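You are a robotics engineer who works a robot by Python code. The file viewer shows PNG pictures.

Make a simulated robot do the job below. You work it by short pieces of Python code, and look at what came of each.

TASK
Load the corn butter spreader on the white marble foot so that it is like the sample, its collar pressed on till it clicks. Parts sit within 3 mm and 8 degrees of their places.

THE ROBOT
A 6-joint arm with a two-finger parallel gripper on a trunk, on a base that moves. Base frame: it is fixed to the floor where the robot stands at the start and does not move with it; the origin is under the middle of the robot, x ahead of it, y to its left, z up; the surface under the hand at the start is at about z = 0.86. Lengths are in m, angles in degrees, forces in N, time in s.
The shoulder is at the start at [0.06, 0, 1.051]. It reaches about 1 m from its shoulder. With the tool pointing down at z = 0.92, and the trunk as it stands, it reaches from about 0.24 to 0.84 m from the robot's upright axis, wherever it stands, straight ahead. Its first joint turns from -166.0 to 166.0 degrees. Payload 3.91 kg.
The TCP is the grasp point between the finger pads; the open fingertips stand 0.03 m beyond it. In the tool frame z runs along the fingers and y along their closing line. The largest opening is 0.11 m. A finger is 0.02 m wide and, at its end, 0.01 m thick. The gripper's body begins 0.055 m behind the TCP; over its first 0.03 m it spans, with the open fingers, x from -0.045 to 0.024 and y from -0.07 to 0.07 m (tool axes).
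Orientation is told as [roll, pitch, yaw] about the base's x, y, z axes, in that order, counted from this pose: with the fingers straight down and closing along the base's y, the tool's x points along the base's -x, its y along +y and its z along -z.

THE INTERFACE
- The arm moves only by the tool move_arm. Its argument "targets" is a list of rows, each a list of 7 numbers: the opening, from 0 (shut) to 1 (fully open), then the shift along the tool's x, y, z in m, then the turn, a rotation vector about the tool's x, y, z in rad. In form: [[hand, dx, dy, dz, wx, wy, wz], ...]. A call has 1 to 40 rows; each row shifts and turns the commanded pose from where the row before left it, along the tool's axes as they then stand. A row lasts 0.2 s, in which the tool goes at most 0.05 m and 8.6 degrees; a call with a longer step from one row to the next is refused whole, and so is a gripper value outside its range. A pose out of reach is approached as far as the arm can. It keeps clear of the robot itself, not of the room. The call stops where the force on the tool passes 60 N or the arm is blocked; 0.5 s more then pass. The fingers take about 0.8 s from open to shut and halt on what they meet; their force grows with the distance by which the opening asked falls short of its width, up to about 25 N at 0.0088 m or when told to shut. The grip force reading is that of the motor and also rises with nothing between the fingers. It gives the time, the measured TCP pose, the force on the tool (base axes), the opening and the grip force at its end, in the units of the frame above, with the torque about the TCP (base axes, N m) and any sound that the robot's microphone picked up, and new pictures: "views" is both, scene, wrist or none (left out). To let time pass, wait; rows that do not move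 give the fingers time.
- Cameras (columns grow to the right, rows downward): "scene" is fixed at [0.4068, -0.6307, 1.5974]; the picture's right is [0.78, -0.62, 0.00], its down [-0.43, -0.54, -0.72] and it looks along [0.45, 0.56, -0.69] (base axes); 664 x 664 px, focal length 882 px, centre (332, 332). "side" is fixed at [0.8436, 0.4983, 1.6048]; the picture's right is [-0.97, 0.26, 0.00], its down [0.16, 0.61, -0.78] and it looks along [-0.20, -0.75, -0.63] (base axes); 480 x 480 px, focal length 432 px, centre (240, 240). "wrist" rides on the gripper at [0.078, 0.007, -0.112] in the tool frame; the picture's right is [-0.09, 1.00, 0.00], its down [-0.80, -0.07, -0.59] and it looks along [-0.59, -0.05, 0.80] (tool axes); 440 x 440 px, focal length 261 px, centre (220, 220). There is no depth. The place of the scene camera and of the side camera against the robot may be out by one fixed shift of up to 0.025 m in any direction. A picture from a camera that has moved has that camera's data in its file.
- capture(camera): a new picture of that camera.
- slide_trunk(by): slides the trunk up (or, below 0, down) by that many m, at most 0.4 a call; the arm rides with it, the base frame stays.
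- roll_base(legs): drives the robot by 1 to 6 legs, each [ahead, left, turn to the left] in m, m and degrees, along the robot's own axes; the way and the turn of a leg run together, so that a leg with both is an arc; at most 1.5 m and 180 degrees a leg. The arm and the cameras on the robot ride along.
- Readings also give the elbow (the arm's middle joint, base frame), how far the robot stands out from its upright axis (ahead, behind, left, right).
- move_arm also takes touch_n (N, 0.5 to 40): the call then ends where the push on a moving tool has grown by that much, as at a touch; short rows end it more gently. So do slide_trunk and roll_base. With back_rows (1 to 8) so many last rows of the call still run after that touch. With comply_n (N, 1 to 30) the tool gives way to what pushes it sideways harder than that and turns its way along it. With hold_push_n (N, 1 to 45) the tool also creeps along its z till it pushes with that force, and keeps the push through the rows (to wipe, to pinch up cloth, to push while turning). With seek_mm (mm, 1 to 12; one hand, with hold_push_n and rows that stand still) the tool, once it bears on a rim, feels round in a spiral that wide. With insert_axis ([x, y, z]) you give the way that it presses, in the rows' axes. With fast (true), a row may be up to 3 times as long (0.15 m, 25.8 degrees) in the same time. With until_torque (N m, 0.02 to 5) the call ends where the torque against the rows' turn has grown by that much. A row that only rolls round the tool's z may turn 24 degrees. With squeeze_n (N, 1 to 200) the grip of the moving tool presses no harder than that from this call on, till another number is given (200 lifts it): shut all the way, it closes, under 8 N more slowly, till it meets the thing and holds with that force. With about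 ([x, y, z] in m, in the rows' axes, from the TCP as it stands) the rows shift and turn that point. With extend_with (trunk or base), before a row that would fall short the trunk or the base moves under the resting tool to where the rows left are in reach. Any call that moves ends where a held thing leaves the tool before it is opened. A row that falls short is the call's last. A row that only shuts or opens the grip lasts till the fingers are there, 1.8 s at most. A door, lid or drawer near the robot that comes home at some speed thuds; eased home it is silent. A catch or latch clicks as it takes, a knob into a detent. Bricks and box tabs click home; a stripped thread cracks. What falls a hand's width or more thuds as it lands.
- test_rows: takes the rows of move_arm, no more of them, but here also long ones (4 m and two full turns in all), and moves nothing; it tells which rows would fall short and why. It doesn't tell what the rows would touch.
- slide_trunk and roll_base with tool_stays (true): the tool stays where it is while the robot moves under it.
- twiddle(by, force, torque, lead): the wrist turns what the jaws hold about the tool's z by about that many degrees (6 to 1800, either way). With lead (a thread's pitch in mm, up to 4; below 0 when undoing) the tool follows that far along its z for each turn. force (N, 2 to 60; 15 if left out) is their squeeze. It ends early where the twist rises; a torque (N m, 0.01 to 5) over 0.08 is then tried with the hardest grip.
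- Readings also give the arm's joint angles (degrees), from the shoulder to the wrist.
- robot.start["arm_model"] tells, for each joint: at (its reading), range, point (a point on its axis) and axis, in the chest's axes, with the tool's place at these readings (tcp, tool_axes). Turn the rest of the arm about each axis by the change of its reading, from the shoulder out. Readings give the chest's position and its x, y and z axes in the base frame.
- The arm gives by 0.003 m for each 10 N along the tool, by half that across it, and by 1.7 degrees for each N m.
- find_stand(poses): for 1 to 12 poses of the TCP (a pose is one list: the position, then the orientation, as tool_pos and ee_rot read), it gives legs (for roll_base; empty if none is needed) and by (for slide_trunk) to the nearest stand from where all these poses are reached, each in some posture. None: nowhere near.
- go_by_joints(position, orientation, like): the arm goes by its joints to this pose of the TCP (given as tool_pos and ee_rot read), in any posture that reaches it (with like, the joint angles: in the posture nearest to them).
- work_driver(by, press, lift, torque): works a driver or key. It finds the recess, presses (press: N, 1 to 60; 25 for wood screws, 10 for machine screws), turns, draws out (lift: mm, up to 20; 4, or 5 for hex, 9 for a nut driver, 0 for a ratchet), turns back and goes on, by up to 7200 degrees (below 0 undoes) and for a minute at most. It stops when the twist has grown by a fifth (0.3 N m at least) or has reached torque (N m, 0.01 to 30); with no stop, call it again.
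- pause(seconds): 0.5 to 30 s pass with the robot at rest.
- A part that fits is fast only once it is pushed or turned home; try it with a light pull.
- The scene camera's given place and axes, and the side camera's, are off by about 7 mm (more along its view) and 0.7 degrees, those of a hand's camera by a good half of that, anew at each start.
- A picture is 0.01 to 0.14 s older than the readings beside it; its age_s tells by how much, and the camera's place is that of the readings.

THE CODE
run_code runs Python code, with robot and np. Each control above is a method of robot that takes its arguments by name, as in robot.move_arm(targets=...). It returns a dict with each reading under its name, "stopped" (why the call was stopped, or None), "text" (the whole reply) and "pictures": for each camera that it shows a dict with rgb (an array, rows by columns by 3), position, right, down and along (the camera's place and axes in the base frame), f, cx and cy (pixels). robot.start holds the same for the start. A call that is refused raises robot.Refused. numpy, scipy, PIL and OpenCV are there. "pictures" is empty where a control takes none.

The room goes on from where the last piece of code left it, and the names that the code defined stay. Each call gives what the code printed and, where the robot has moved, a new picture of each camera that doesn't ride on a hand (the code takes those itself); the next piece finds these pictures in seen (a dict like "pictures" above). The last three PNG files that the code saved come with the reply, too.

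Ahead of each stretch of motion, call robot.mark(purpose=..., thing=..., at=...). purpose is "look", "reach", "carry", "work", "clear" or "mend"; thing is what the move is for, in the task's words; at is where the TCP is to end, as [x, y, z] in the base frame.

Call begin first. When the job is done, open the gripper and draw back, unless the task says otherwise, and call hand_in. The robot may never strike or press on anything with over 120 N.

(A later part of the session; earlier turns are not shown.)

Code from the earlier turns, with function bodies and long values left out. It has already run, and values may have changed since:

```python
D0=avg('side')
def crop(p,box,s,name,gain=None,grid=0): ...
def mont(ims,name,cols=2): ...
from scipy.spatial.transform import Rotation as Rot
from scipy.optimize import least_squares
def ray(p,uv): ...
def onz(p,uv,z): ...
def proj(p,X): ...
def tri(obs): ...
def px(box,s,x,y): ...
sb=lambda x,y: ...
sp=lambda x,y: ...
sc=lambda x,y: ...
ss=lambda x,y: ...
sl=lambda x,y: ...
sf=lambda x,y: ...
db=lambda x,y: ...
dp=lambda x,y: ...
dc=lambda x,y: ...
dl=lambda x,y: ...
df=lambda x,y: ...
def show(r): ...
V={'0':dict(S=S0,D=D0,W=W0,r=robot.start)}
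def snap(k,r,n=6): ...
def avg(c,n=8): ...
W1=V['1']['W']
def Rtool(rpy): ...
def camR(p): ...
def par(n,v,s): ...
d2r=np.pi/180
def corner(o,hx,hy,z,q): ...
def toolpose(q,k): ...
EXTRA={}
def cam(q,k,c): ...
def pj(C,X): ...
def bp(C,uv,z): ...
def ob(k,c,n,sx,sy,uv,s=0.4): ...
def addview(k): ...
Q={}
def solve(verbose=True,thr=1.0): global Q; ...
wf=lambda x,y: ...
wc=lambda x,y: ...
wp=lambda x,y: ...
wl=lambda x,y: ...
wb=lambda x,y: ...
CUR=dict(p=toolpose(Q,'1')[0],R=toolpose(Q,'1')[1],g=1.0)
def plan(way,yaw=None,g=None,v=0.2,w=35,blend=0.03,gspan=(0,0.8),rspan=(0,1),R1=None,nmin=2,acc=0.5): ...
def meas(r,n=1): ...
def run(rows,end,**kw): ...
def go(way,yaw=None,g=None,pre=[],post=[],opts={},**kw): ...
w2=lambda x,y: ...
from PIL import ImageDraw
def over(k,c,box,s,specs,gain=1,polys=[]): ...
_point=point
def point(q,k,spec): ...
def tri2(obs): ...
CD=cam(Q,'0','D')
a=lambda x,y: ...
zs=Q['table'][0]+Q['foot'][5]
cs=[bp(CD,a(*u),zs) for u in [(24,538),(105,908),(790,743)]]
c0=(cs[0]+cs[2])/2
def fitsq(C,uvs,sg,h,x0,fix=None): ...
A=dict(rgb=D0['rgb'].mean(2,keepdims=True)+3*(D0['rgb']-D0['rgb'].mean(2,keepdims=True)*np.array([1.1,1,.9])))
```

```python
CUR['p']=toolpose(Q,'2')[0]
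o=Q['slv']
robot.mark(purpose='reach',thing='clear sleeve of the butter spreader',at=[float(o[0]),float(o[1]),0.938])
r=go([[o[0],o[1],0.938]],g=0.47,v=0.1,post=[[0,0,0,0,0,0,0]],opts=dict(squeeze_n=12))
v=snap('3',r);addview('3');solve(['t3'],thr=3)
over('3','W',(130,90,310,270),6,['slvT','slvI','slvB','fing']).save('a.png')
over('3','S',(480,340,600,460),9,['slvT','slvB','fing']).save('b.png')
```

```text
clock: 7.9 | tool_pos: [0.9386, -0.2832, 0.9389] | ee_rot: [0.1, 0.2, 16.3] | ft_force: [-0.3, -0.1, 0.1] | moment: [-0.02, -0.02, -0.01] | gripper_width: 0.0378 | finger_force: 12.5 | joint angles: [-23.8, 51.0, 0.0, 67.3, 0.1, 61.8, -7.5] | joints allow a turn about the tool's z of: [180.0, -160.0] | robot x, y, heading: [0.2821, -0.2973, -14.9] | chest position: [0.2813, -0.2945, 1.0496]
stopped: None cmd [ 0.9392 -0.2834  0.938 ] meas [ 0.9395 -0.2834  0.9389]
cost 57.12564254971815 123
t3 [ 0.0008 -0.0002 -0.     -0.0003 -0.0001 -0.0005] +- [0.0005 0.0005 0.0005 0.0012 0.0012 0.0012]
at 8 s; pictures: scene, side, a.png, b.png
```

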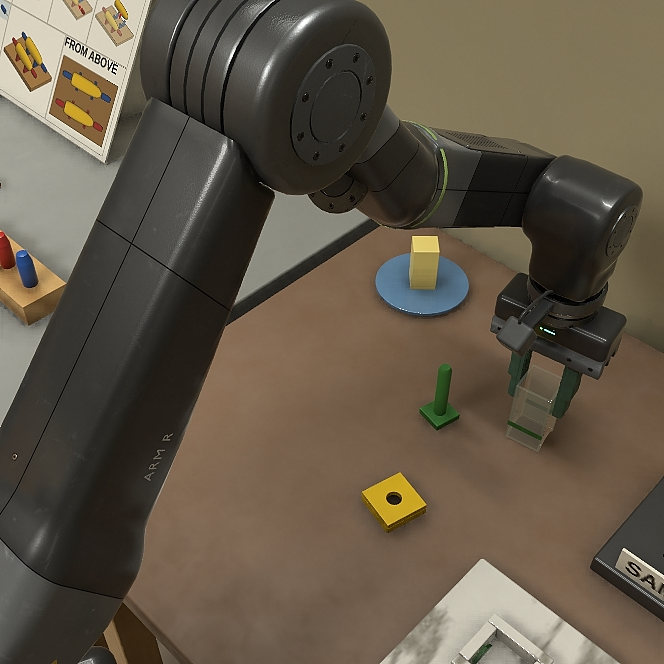

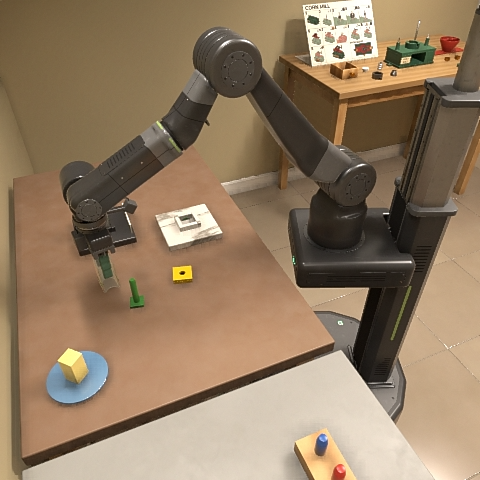

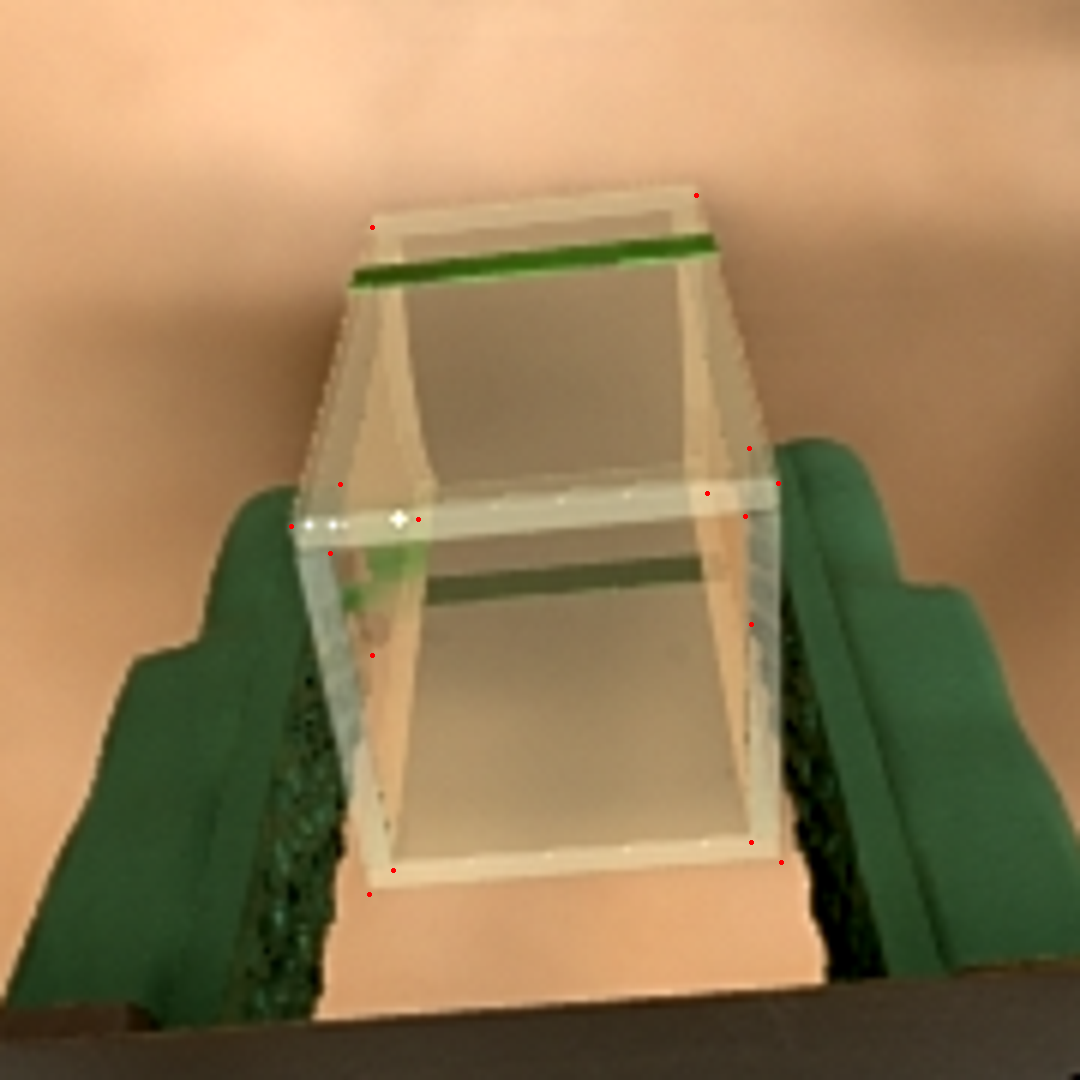

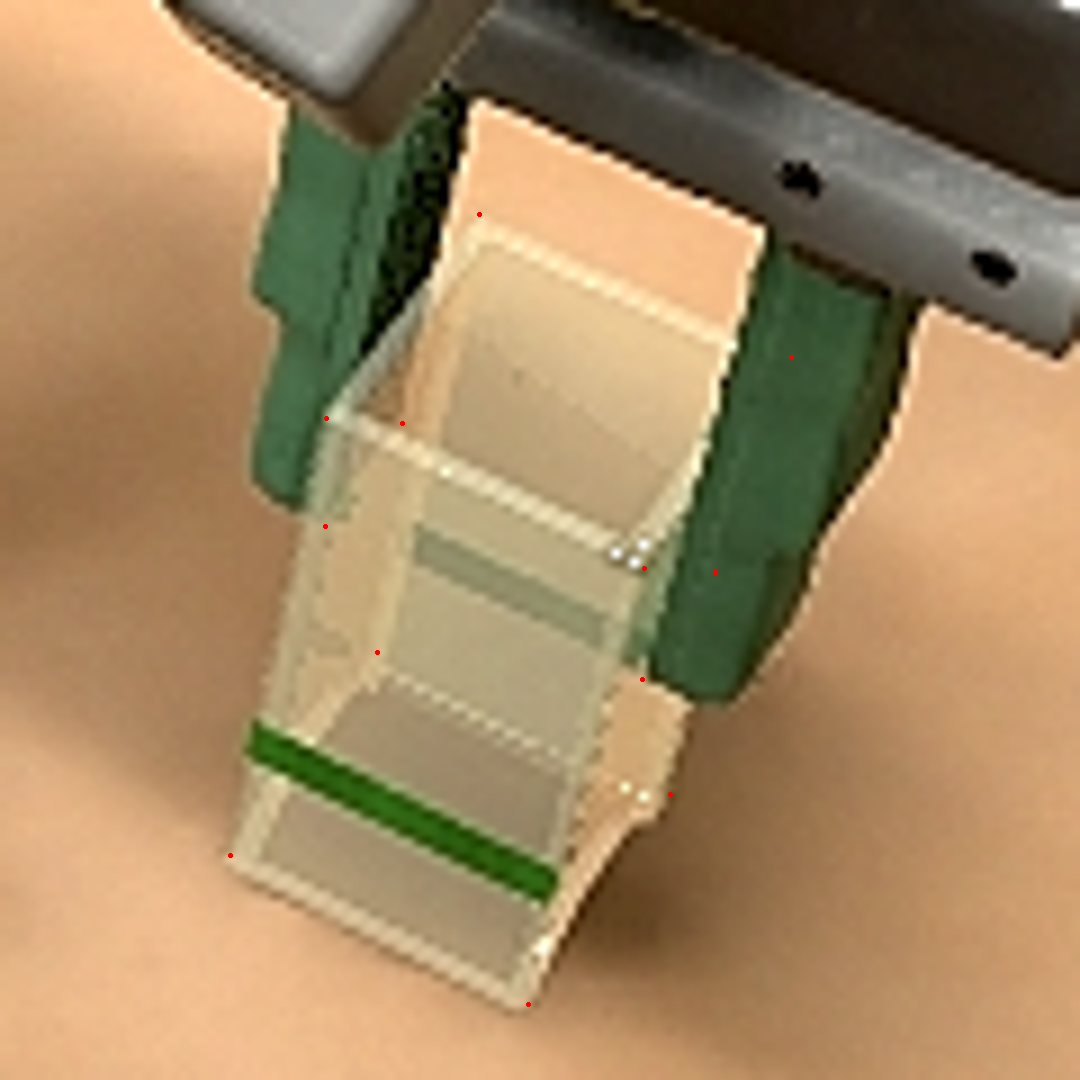

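```python
a=lambda x,y:px((130,90),6,x,y)
for n,sx,sy,uv in [('slvT',-1,-1,a(291,517)),('slvT',-1,1,a(779,474)),('slvT',1,1,a(781,854)),('slvT',1,-1,a(370,889)),('slvI',-1,-1,a(333,545)),('slvI',-1,1,a(745,509)),('slvI',1,1,a(751,834)),('slvI',1,-1,a(393,863)),('slvB',-1,-1,a(372,217)),('slvB',-1,1,a(696,185))]: ob('3','W',n,sx,sy,uv,0.4)
solve(['t3','camW','slv','foot','table'])
def inhand(k,spec):
    t,Rt=toolpose(Q,k); return Rt.T@(point(Q,k,spec)-t)
hb=inhand('3',('slvB',0,0)); ht=inhand('3',('slvT',0,0)); print(hb,ht)
f=Q['foot']; Rf=Rtool([0,0,f[2]])
tgt=np.array([f[0],f[1],0.910])-Rf@hb; print(tgt)
CUR['p']=toolpose(Q,'3')[0]
robot.mark(purpose='carry',thing='clear sleeve, into the socket of the white marble foot',at=[float(tgt[0]),float(tgt[1]),0.957])
p=CUR['p']
r=go([[p[0],p[1],1.025],[tgt[0],tgt[1],1.025],tgt],yaw=f[2],blend=[0.06,0.035],rspan=(0.1,0.9))
v=snap('4',r);addview('4');solve(['t4'],thr=3)
over('4','W',(130,50,310,230),6,['sockI','sockO','sockOB']).save('a.png')
over('4','W',(60,0,380,260),3.5,['footT']).save('b.png')
over('4','S',(440,544,580,664),8,['sockI','sockO','fing']).save('c.png')
```

```text
cost 60.451776539129014 133
camW [-0.0032 -0.0015  0.0039 -0.0005 -0.0044  0.0062] +- [0.0004 0.0003 0.0008 0.0014 0.0016 0.0013]
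table [0.8599] +- [0.0009]
slv [ 0.9388 -0.2835 16.3932  0.0191  0.0764  0.0164] +- [0.0004 0.0003 0.1445 0.0001 0.0004 0.0001]
foot [ 0.7163 -0.4495  7.3715  0.0743  0.0741  0.0182  0.0294  0.0197  0.0339] +- [0.0006 0.0007 0.1417 0.0003 0.0004 0.0007 0.0001 0.0002 0.0007]
t3 [ 0.0012 -0.0001  0.0002 -0.     -0.0007 -0.0005] +- [0.0003 0.0003 0.0004 0.0011 0.0011 0.0012]
  res 0 D ('slvT', -1, 1) [ 0.9992 -1.0628]
  res 0 S ('T_c', 0, 0) [-0.8353 -1.3009]
  res 0 W ('T_c', 0, 0) [-1.8707  0.8989]
[0.0009 0.     0.0792] [0.0011 0.0001 0.0027]
[ 0.7172 -0.4494  0.9892]
clock: 11.3 | tool_pos: [0.7155, -0.45, 0.9886] | ee_rot: [0.0, 0.1, 7.5] | ft_force: [-0.6, 0.0, -1.0] | moment: [-0.01, -0.01, -0.01] | gripper_width: 0.0378 | finger_force: 11.6 | joint angles: [-4.1, 26.4, 0.0, 102.3, 0.0, 51.2, -18.5] | joints allow a turn about the tool's z of: [190.0, -150.0] | robot x, y, heading: [0.2821, -0.2973, -14.9] | chest position: [0.2826, -0.2951, 1.0511]
stopped: None cmd [ 0.7172 -0.4494  0.9892] meas [ 0.7162 -0.4499  0.9883]
cost 62.7587235334886 133
t4 [ 0.0007  0.     -0.0002 -0.0003 -0.0012  0.    ] +- [0.0005 0.0005 0.0005 0.0012 0.0012 0.0012]
at 11 s; pictures: scene, side, a.png, b.png, c.png
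```

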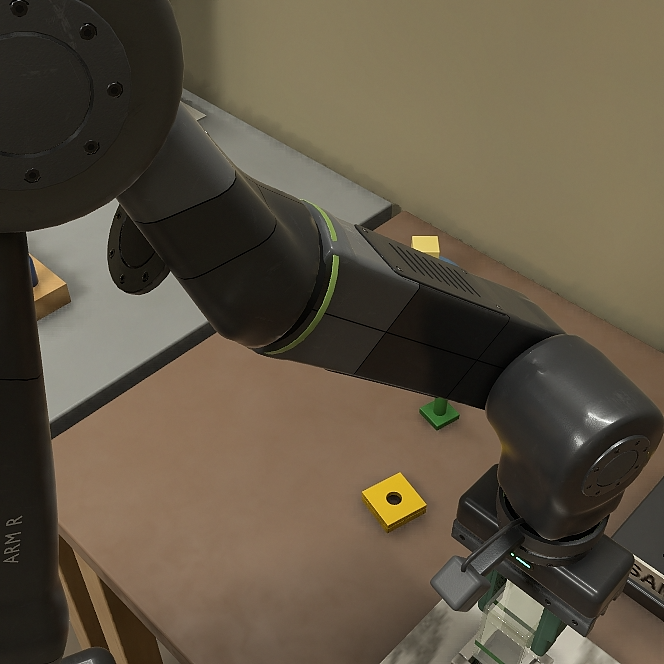

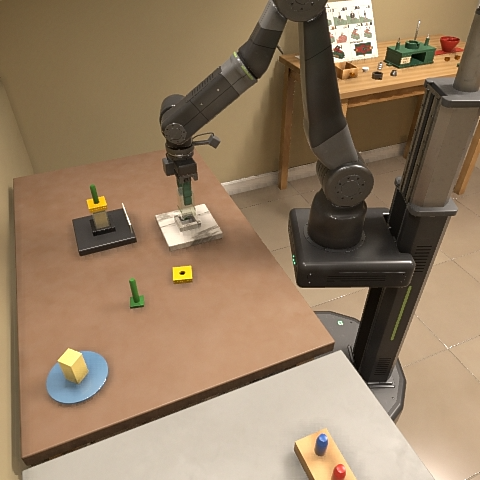

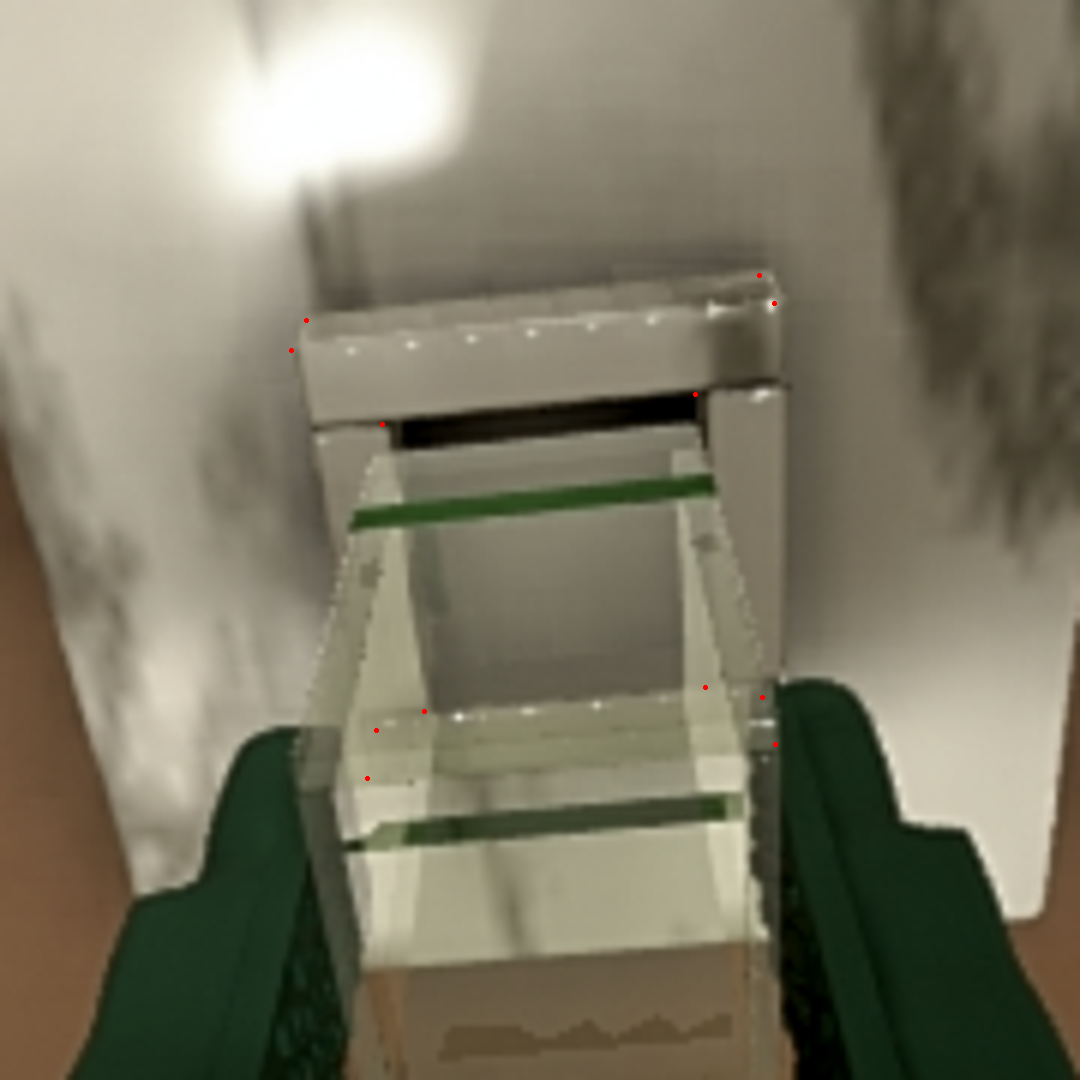

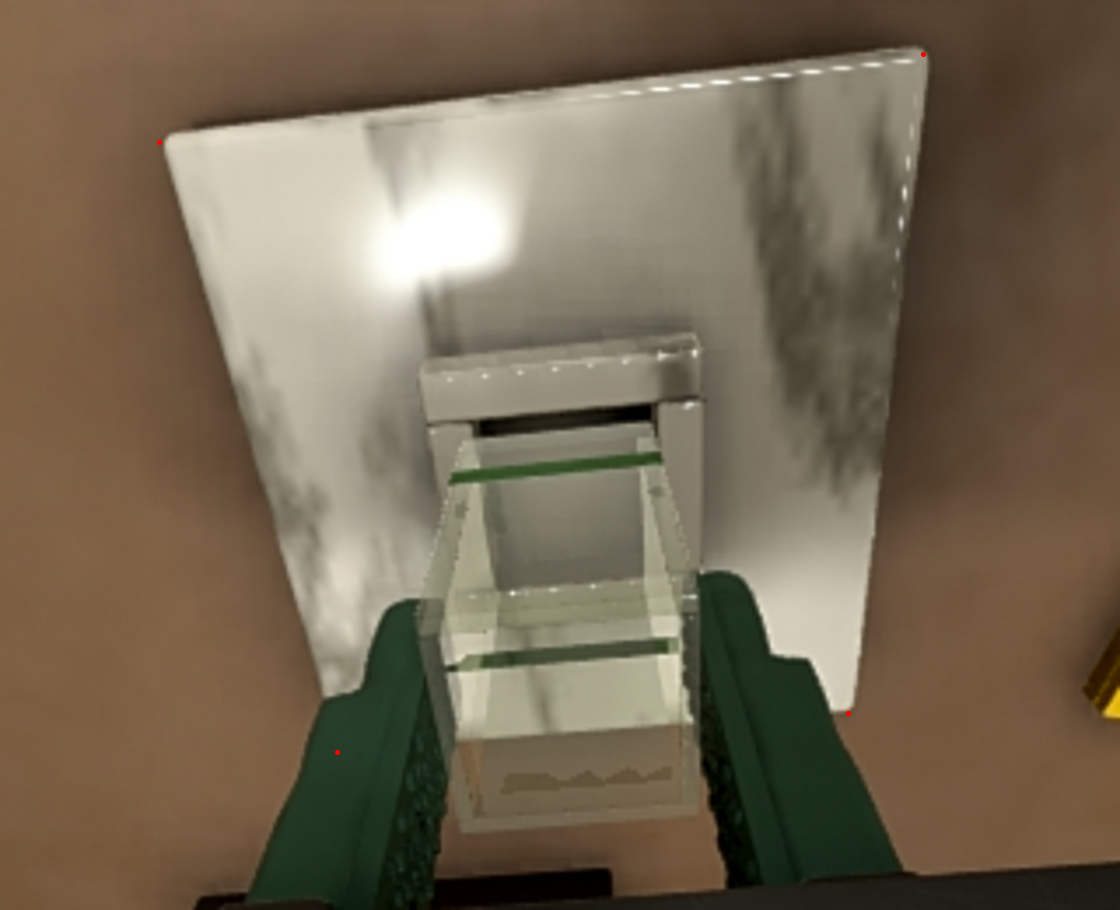

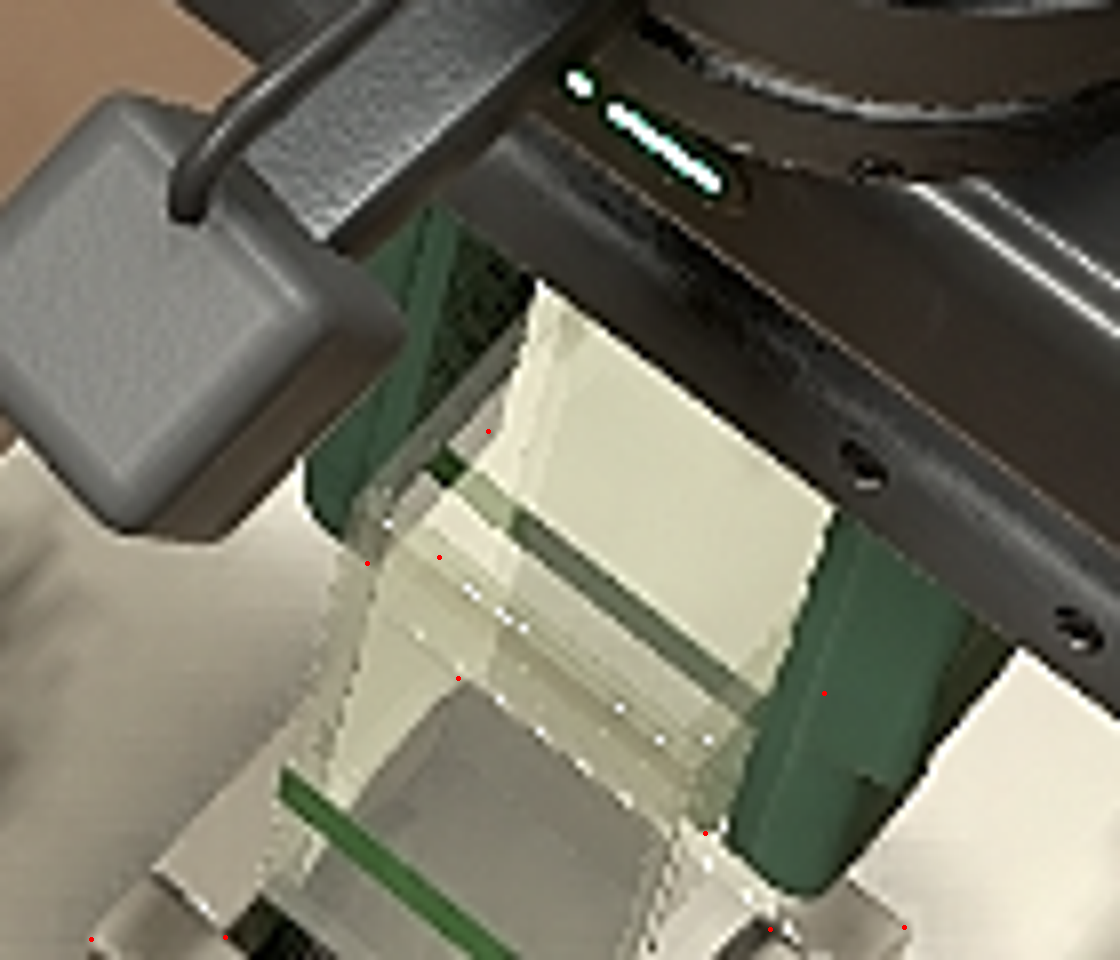

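```python
a=lambda x,y:px((130,50),6,x,y); b=lambda x,y:px((60,0),3.5,x,y)
for n,sx,sy,uv in [('sockI',-1,-1,a(391,421)),('sockI',-1,1,a(707,391)),('sockO',-1,-1,a(299,347)),('sockO',-1,1,a(783,299)),('sockOB',-1,-1,a(313,316)),('sockOB',-1,1,a(768,269))]: ob('4','W',n,sx,sy,uv,0.3)
for n,sx,sy,uv in [('footT',-1,-1,b(162,137)),('footT',-1,1,b(930,48)),('footT',1,1,b(854,711))]: ob('4','W',n,sx,sy,uv,0.5)
par('stripe',[0.02,0.019,0.06],0.02)
def toolpt(name):
    def f(q,k,sx,sy):
        t,Rt=toolpose(q,k); return t+Rt@q[name]
    EXTRA[name]=f
toolpt('stripe')
ob('3','W','stripe',0,0,px((130,90),6,716,243));ob('4','W','stripe',0,0,a(716,484));ob('3','S','stripe',0,0,px((480,340),9,249,736));ob('4','S','stripe',0,0,px((440,544),8,281,783))
solve(['t3','t4','camW','slv','foot','table','stripe'])
hb=inhand('3',('slvB',0,0)); t,Rt=toolpose(Q,'4'); f=Q['foot']
print('sleeve bottom',t+Rt@hb,'socket',point(Q,'4',('sockI',0,0)))
e=inhand('3',('slvB',1,0))-inhand('3',('slvB',-1,0)); e=Rt@e; print('yaw',np.degrees(np.arctan2(e[1],e[0])))
poly=[t+Rt@inhand('3',('slvB',sx,sy)) for sx,sy in [(1,1),(1,-1),(-1,-1),(-1,1)]]
dz=poly[0][2]-point(Q,'4',('sockI',0,0))[2]
over('4','W',(160,80,280,200),9,['sockI'],polys=[poly,np.array(poly)-[0,0,dz]]).save('a.png')
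over('4','D',(160,180,220,240),16,['sockI','sockO'],polys=[poly]).save('b.png')
```

```text
cost 67.54970329180037 146
camW [-0.0032 -0.0014  0.0041 -0.0005 -0.0045  0.0071] +- [0.0004 0.0003 0.0008 0.0013 0.0015 0.0012]
table [0.8601] +- [0.0008]
slv [ 0.9386 -0.2834 16.3378  0.0191  0.0763  0.0164] +- [0.0004 0.0003 0.1404 0.0001 0.0004 0.0001]
foot [ 0.716  -0.4489  7.3574  0.0744  0.074   0.0183  0.0294  0.0197  0.0342] +- [0.0005 0.0004 0.1047 0.0002 0.0003 0.0007 0.0001 0.0001 0.0007]
t3 [ 0.0011  0.      0.0003  0.0001 -0.0005 -0.0005] +- [0.0003 0.0003 0.0004 0.0011 0.0011 0.0012]
t4 [ 0.001  -0.0004 -0.0004 -0.0004 -0.0016 -0.0004] +- [0.0004 0.0004 0.0004 0.0012 0.0012 0.0011]
stripe [0.0203 0.0194 0.0573] +- [0.0005 0.0002 0.0013]
  res 0 D ('slvT', -1, 1) [ 1.0108 -1.0306]
  res 0 S ('T_c', 0, 0) [-0.9686 -1.0913]
  res 0 W ('T_c', 0, 0) [-1.8415  1.2895]
sleeve bottom [ 0.7156 -0.4505  0.9091] socket [ 0.716  -0.4489  0.8943]
yaw 7.5433335895645035
at 11 s; pictures: a.png, b.png
```

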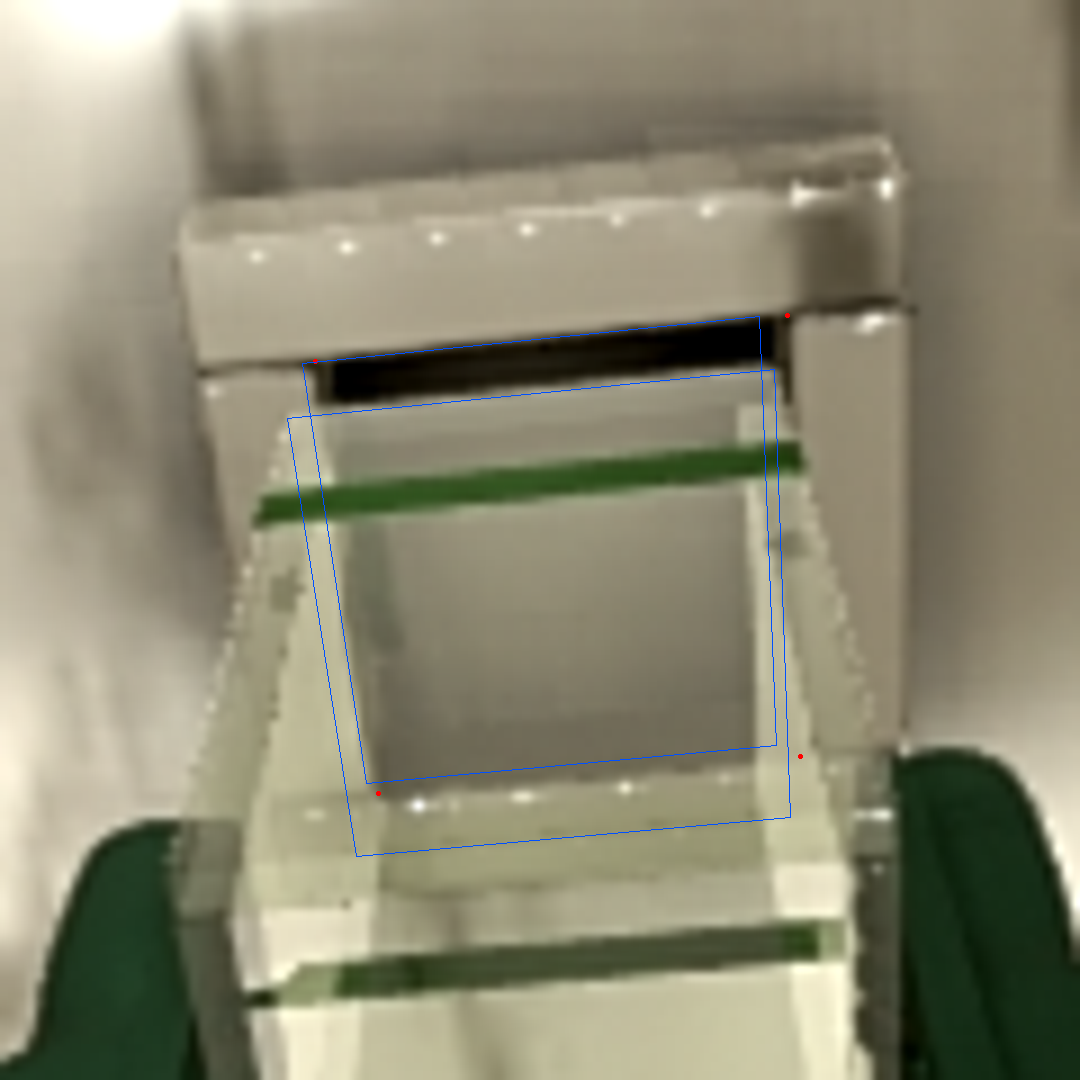

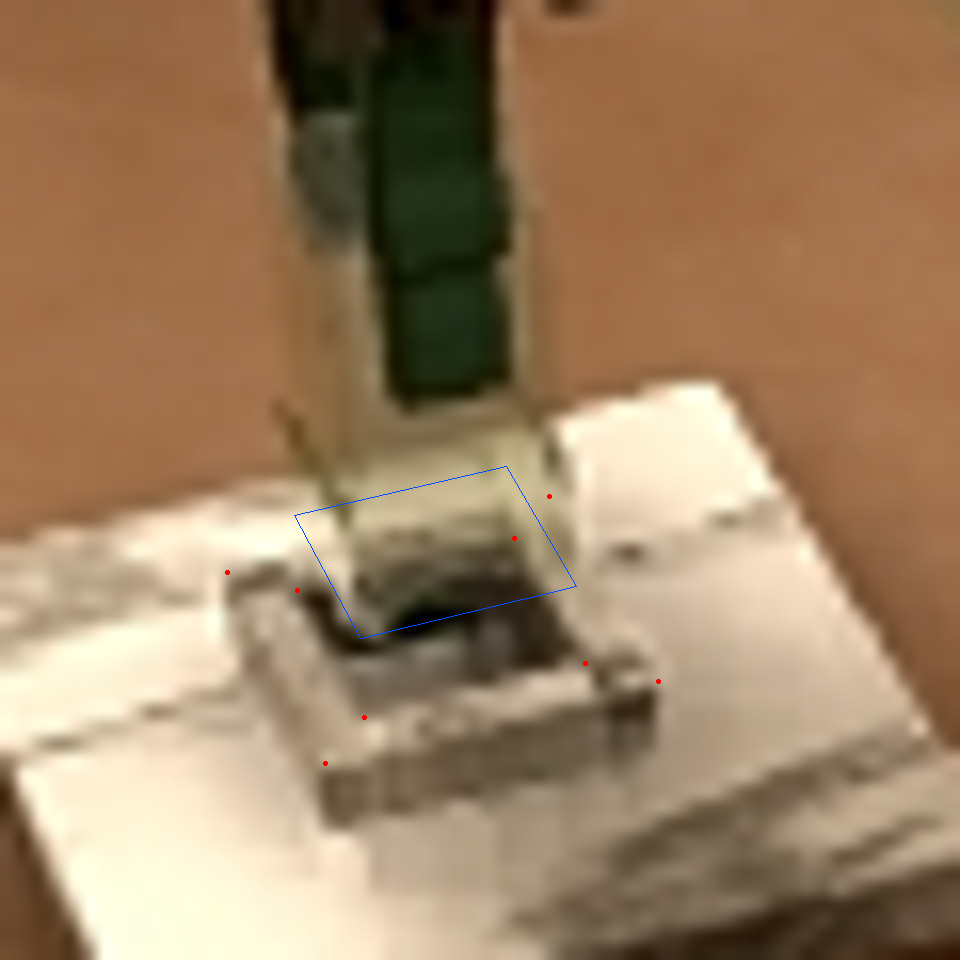

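```python
t,Rt=toolpose(Q,'4'); CUR['p']=t
d=point(Q,'4',('sockI',0,0))-(t+Rt@hb)
xy=t[:2]+d[:2]
def steps(targets,g=None,dyaw=0):
    rows=[];p=CUR['p'];R=CUR['R'];g=CUR['g'] if g is None else g
    for i,x in enumerate(targets):
        x=np.array(x,float); Rn=Rot.from_euler('z',dyaw,degrees=True).as_matrix()@R if i==0 else R
        rows.append([float(g),*map(float,R.T@(x-p)),*map(float,Rot.from_matrix(R.T@Rn).as_rotvec())]);p=x;R=Rn
    return rows,dict(p=p,R=R,g=g)
zend=0.8784+hb[2]; print(zend)
zs=[t[2]-0.004,t[2]-0.008,t[2]-0.011]+list(np.arange(t[2]-0.0135,zend+0.002,-0.0025))+[zend+0.001,zend,zend-0.001,zend-0.002]
tg=[[*((t[:2]+xy)/2),zs[0]]]+[[*xy,z] for z in zs[1:]]
robot.mark(purpose='carry',thing='clear sleeve, into the socket of the white marble foot',at=[float(xy[0]),float(xy[1]),float(zend)])
r=run(*steps(tg,dyaw=-0.15),touch_n=4)
v=snap('5',r);addview('5');solve(['t5'],thr=3)
over('5','W',(130,80,310,260),6,['sockI','sockO','sockOB']).save('a.png')
over('5','S',(440,544,580,664),8,['sockI','sockO','fing']).save('c.png')
```

```text
0.9574977247218215
clock: 13.1 | tool_pos: [0.7176, -0.4478, 0.9754] | ee_rot: [0.0, 0.0, 7.5] | ft_force: [0.0, 0.3, -0.2] | moment: [-0.02, 0.01, -0.01] | gripper_width: 0.0378 | finger_force: 12.1 | joint angles: [-4.5, 27.8, 0.0, 103.1, 0.0, 49.0, -18.1] | joints allow a turn about the tool's z of: [190.0, -150.0] | robot x, y, heading: [0.2821, -0.2973, -14.9] | chest position: [0.2826, -0.2951, 1.051] | stopped in row 6: the force on the tool changed by as much as was asked; the commanded pose now lies on the row's line, as far along as the tool got
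stopped: stopped in row 6: the force on the tool changed by as much as was asked; the commanded pose now lies on the row's line, as far along as the tool got cmd [ 0.7169 -0.4487  0.9555] meas [ 0.7175 -0.4473  0.9755]
cost 68.30068771585053 146
t5 [-0.0001  0.0004  0.0001 -0.0005 -0.0003  0.    ] +- [0.0005 0.0005 0.0005 0.0012 0.0012 0.0012]
at 13 s; pictures: scene, side, a.png, c.png
```

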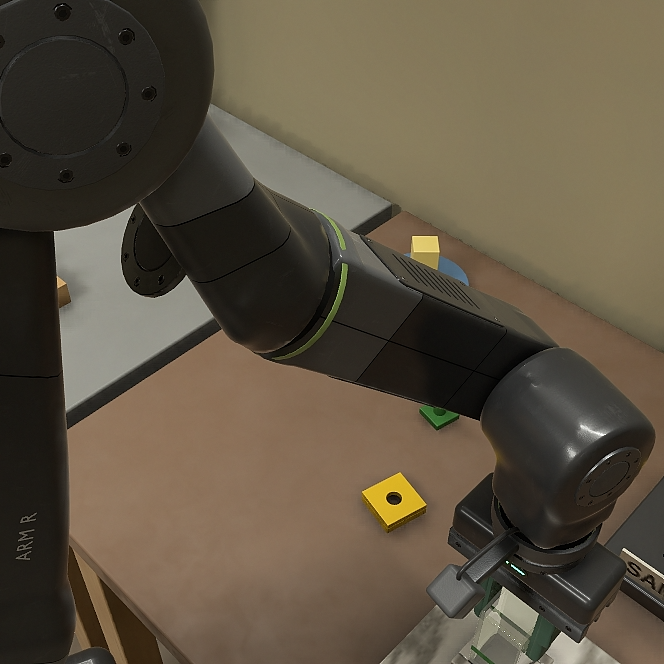

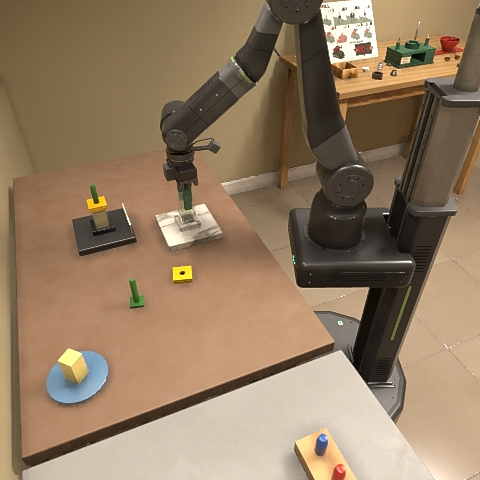

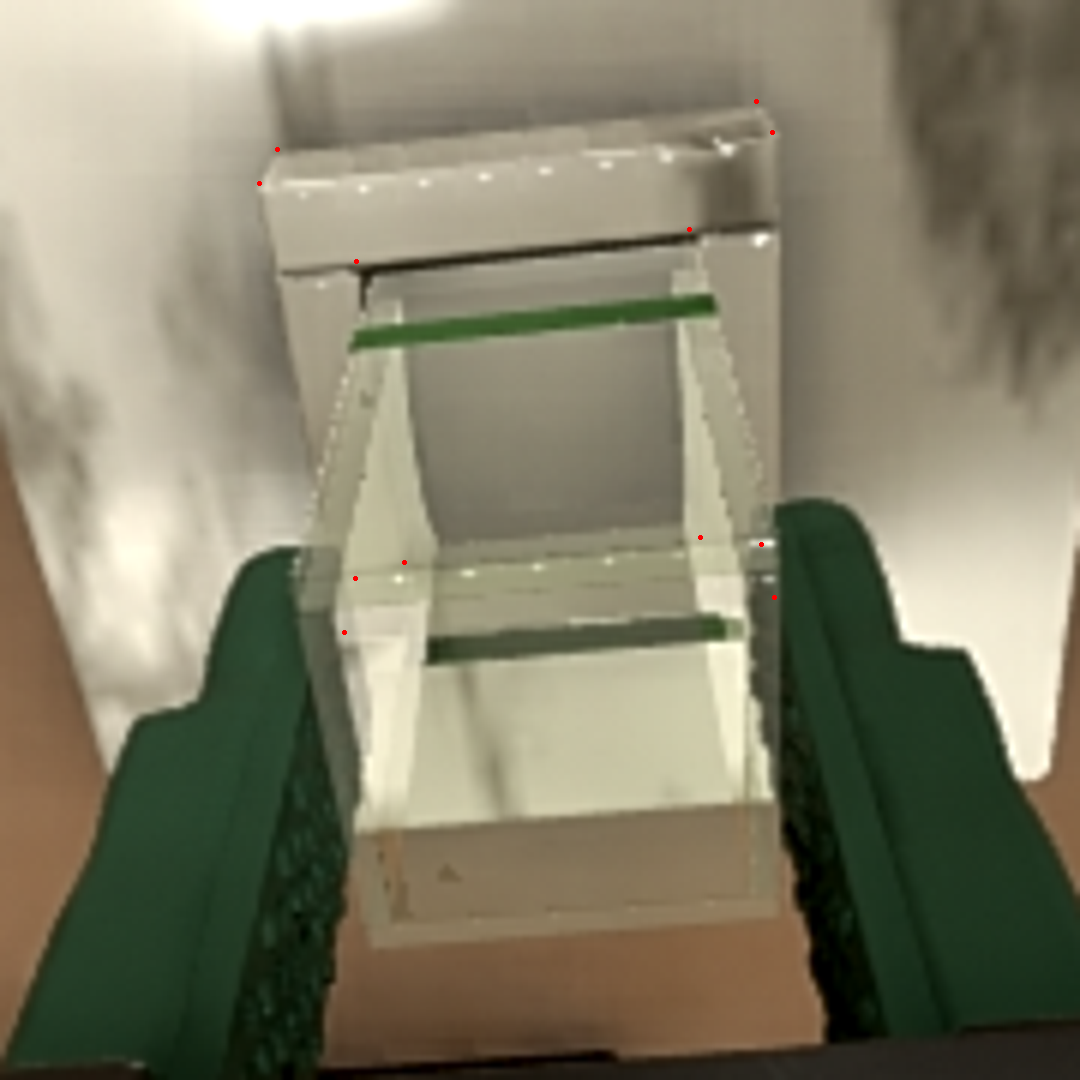

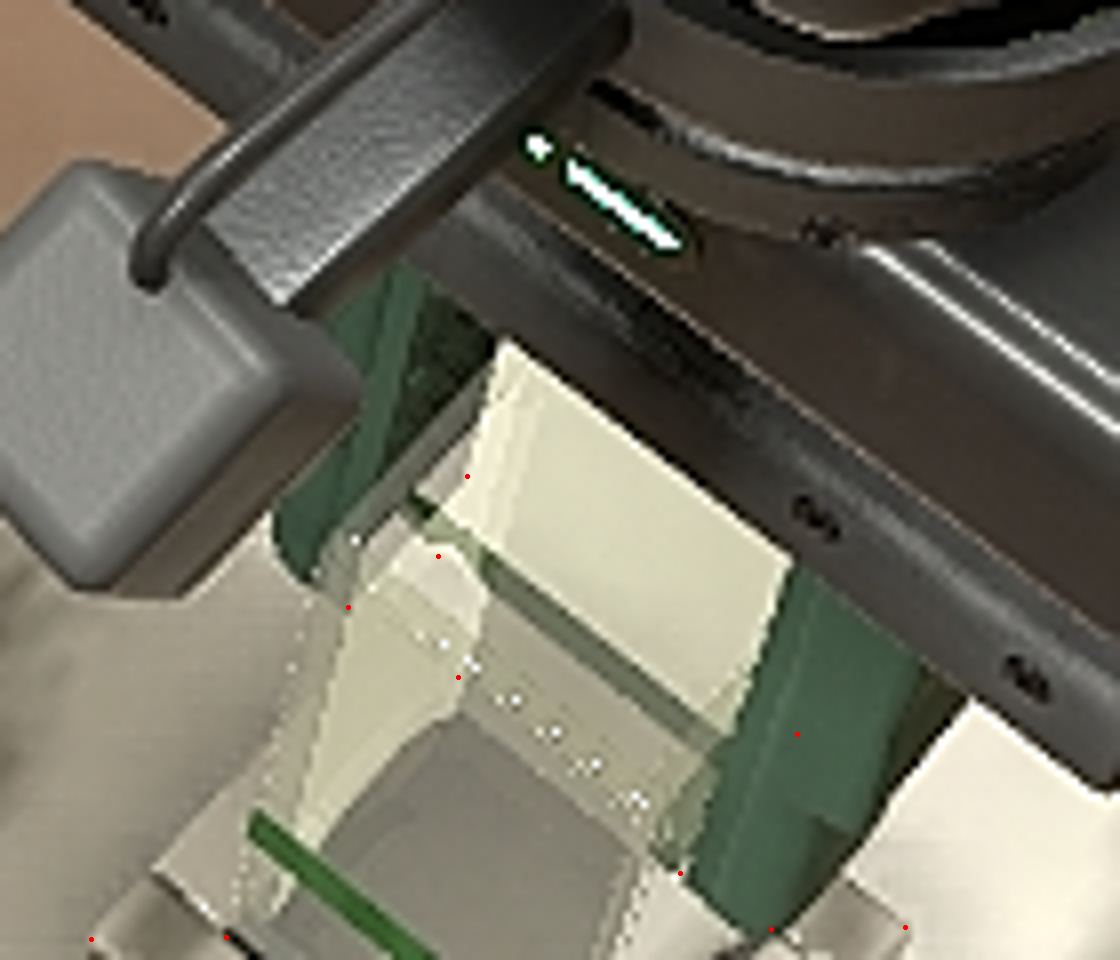

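```python
W5=avg('wrist',20);V['5']['W']['rgb']=W5['rgb']
a=lambda x,y:px((130,80),6,x,y)
for n,sx,sy,uv in [('sockI',-1,-1,a(360,267)),('sockI',-1,1,a(698,235)),('sockO',-1,-1,a(260,188)),('sockO',-1,1,a(777,137)),('sockOB',-1,-1,a(277,155)),('sockOB',-1,1,a(761,107))]: ob('5','W',n,sx,sy,uv,0.3)
ob('5','W','stripe',0,0,a(716,303));ob('5','S','stripe',0,0,px((440,544),8,251,822))
solve(['t3','t4','t5','camW','slv','foot','table','stripe'])
hb=inhand('3',('slvB',0,0)); t,Rt=toolpose(Q,'5'); f=Q['foot']
print('sleeve bottom',t+Rt@hb,'socket',point(Q,'4',('sockI',0,0)))
poly=[t+Rt@inhand('3',('slvB',sx,sy)) for sx,sy in [(1,1),(1,-1),(-1,-1),(-1,1)]]
mont([crop(W5,(180,112,208,140),20,None,1),crop(W5,(232,108,260,136),20,None,1),crop(V['3']['W'],(180,112,208,140),20,None,1),crop(V['3']['W'],(232,108,260,136),20,None,1)],'a.png')
mont([crop(V['4']['W'],(180,112,208,140),20,None,1),crop(V['4']['W'],(232,108,260,136),20,None,1),crop(W5,(186,160,214,188),20,None,1),crop(W5,(232,156,260,184),20,None,1)],'b.png')
```

```text
cost 73.63610151771333 154
camW [-0.0033 -0.0014  0.0043 -0.0006 -0.0046  0.007 ] +- [0.0004 0.0002 0.0008 0.0013 0.0015 0.0012]
table [0.8603] +- [0.0008]
slv [ 0.9386 -0.2833 16.3459  0.019   0.0762  0.0163] +- [0.0004 0.0003 0.1389 0.0001 0.0004 0.0001]
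foot [ 0.7162 -0.4487  7.3701  0.0743  0.0739  0.0185  0.0294  0.0197  0.0344] +- [0.0004 0.0003 0.097  0.0002 0.0002 0.0006 0.0001 0.0001 0.0006]
t3 [ 0.0011  0.0001  0.0003  0.0001 -0.0005 -0.0005] +- [0.0003 0.0003 0.0004 0.0011 0.0011 0.0012]
t4 [ 0.0011 -0.0002 -0.0001 -0.0003 -0.0018 -0.0004] +- [0.0003 0.0003 0.0004 0.0011 0.0011 0.0011]
stripe [0.0204 0.0193 0.0571] +- [0.0005 0.0002 0.0012]
t5 [-0.0003  0.0002 -0.0002 -0.0005 -0.     -0.    ] +- [0.0003 0.0003 0.0004 0.0012 0.0012 0.0012]
  res 0 D ('slvT', -1, 1) [ 1.0276 -1.0083]
  res 0 S ('T_c', 0, 0) [-1.0396 -1.0957]
  res 0 W ('T_c', 0, 0) [-2.015   1.5118]
sleeve bottom [ 0.7164 -0.4478  0.8962] socket [ 0.7162 -0.4487  0.8946]
at 13 s; pictures: a.png, b.png
```

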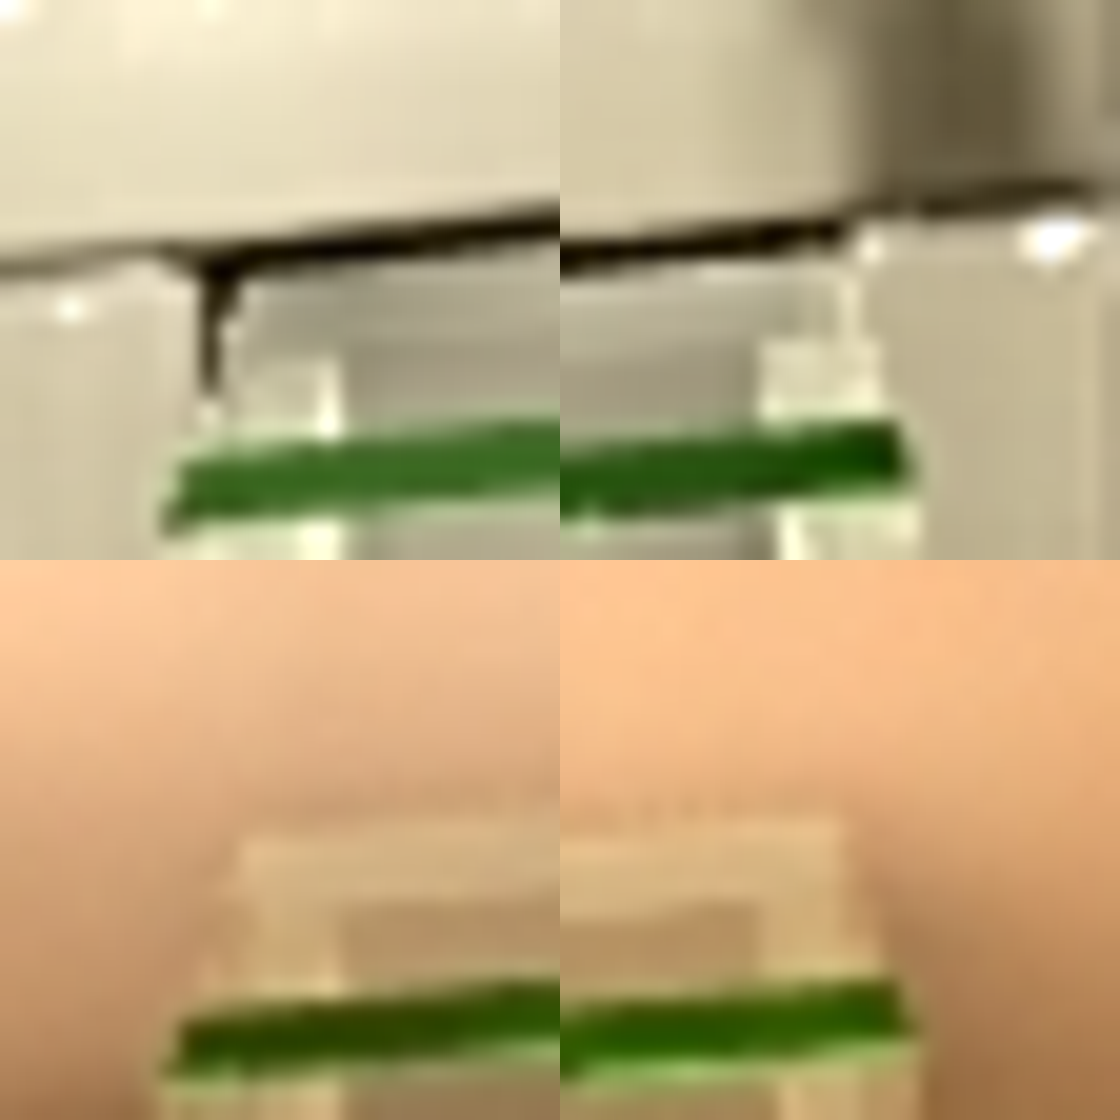

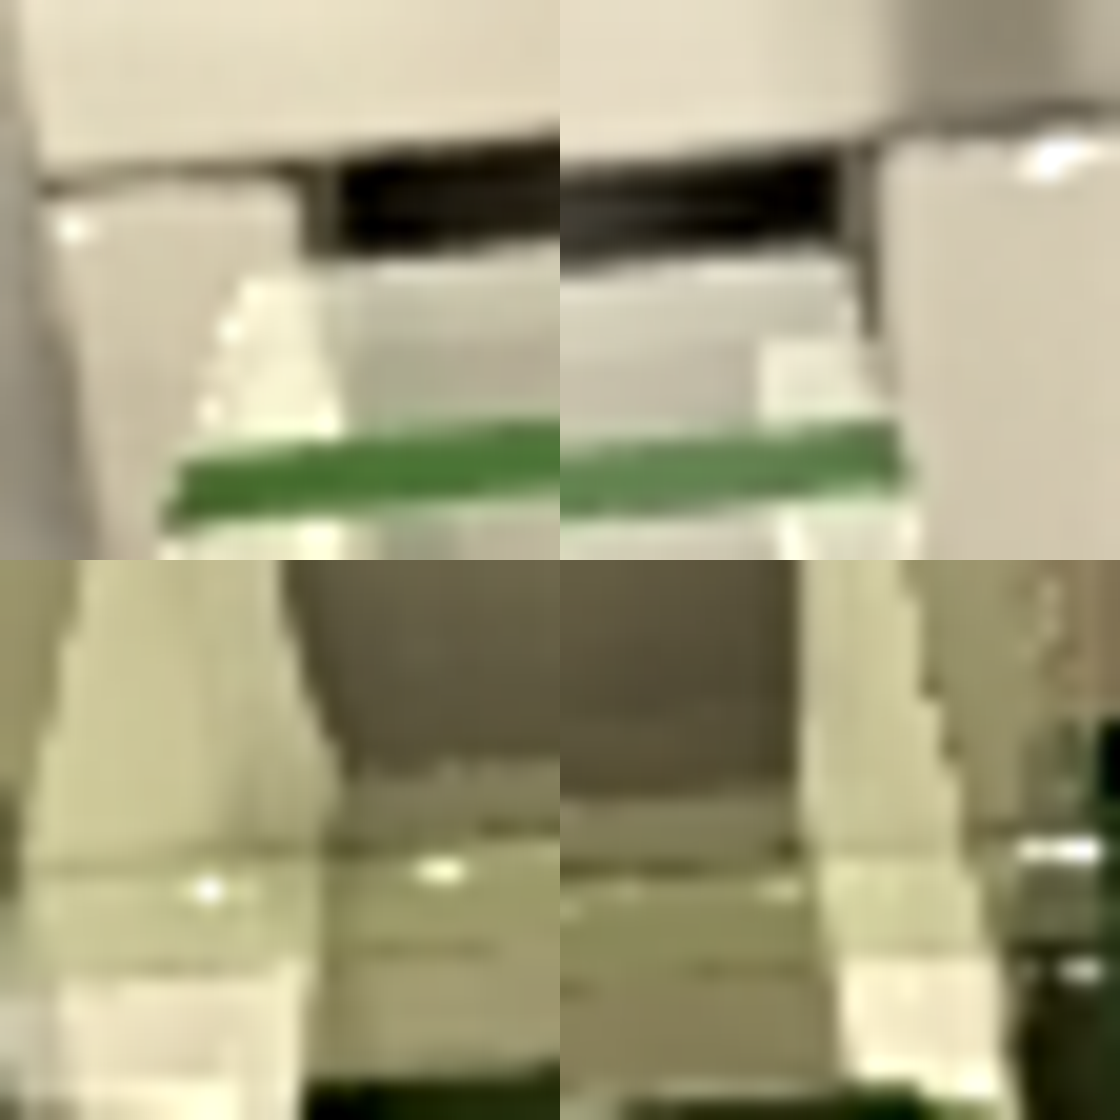

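```python
t,Rt=toolpose(Q,'5'); CUR['p']=t; CUR['R']=Rtool([0,0,7.4])
xy=t[:2]+[0.0000,-0.0007]
zs=[t[2]-0.0002,t[2]-0.001,t[2]-0.0025]+list(np.arange(t[2]-0.005,zend+0.001,-0.0025))+[zend,zend-0.001,zend-0.002,zend-0.003]
r=run(*steps([[*xy,z] for z in zs]),touch_n=4)
v=snap('6',r);addview('6');solve(['t6'],thr=3)
over('6','W',(130,80,310,260),6,['sockI','sockO','sockOB']).save('a.png')
over('6','S',(440,544,580,664),8,['sockI','sockO','fing']).save('c.png')
```

```text
clock: 15.6 | tool_pos: [0.7167, -0.4491, 0.9594] | ee_rot: [-0.1, -0.2, 7.4] | ft_force: [-0.4, 0.9, -0.3] | moment: [0.0, 0.03, 0.01] | gripper_width: 0.0378 | finger_force: 11.8 | joint angles: [-4.2, 29.7, 0.0, 103.9, 0.1, 46.2, -18.3] | joints allow a turn about the tool's z of: [190.0, -150.0] | robot x, y, heading: [0.2821, -0.2973, -14.9] | chest position: [0.2826, -0.2951, 1.0511] | stopped in row 10: the force on the tool changed by as much as was asked; the commanded pose now lies on the row's line, as far along as the tool got
stopped: stopped in row 10: the force on the tool changed by as much as was asked; the commanded pose now lies on the row's line, as far along as the tool got cmd [ 0.7173 -0.4483  0.9545] meas [ 0.7176 -0.4491  0.9593]
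cost 75.97453938253149 154
t6 [ 0.0007  0.     -0.0001  0.0003  0.0001  0.0011] +- [0.0005 0.0005 0.0005 0.0012 0.0012 0.0012]
at 16 s; pictures: scene, side, a.png, c.png
```

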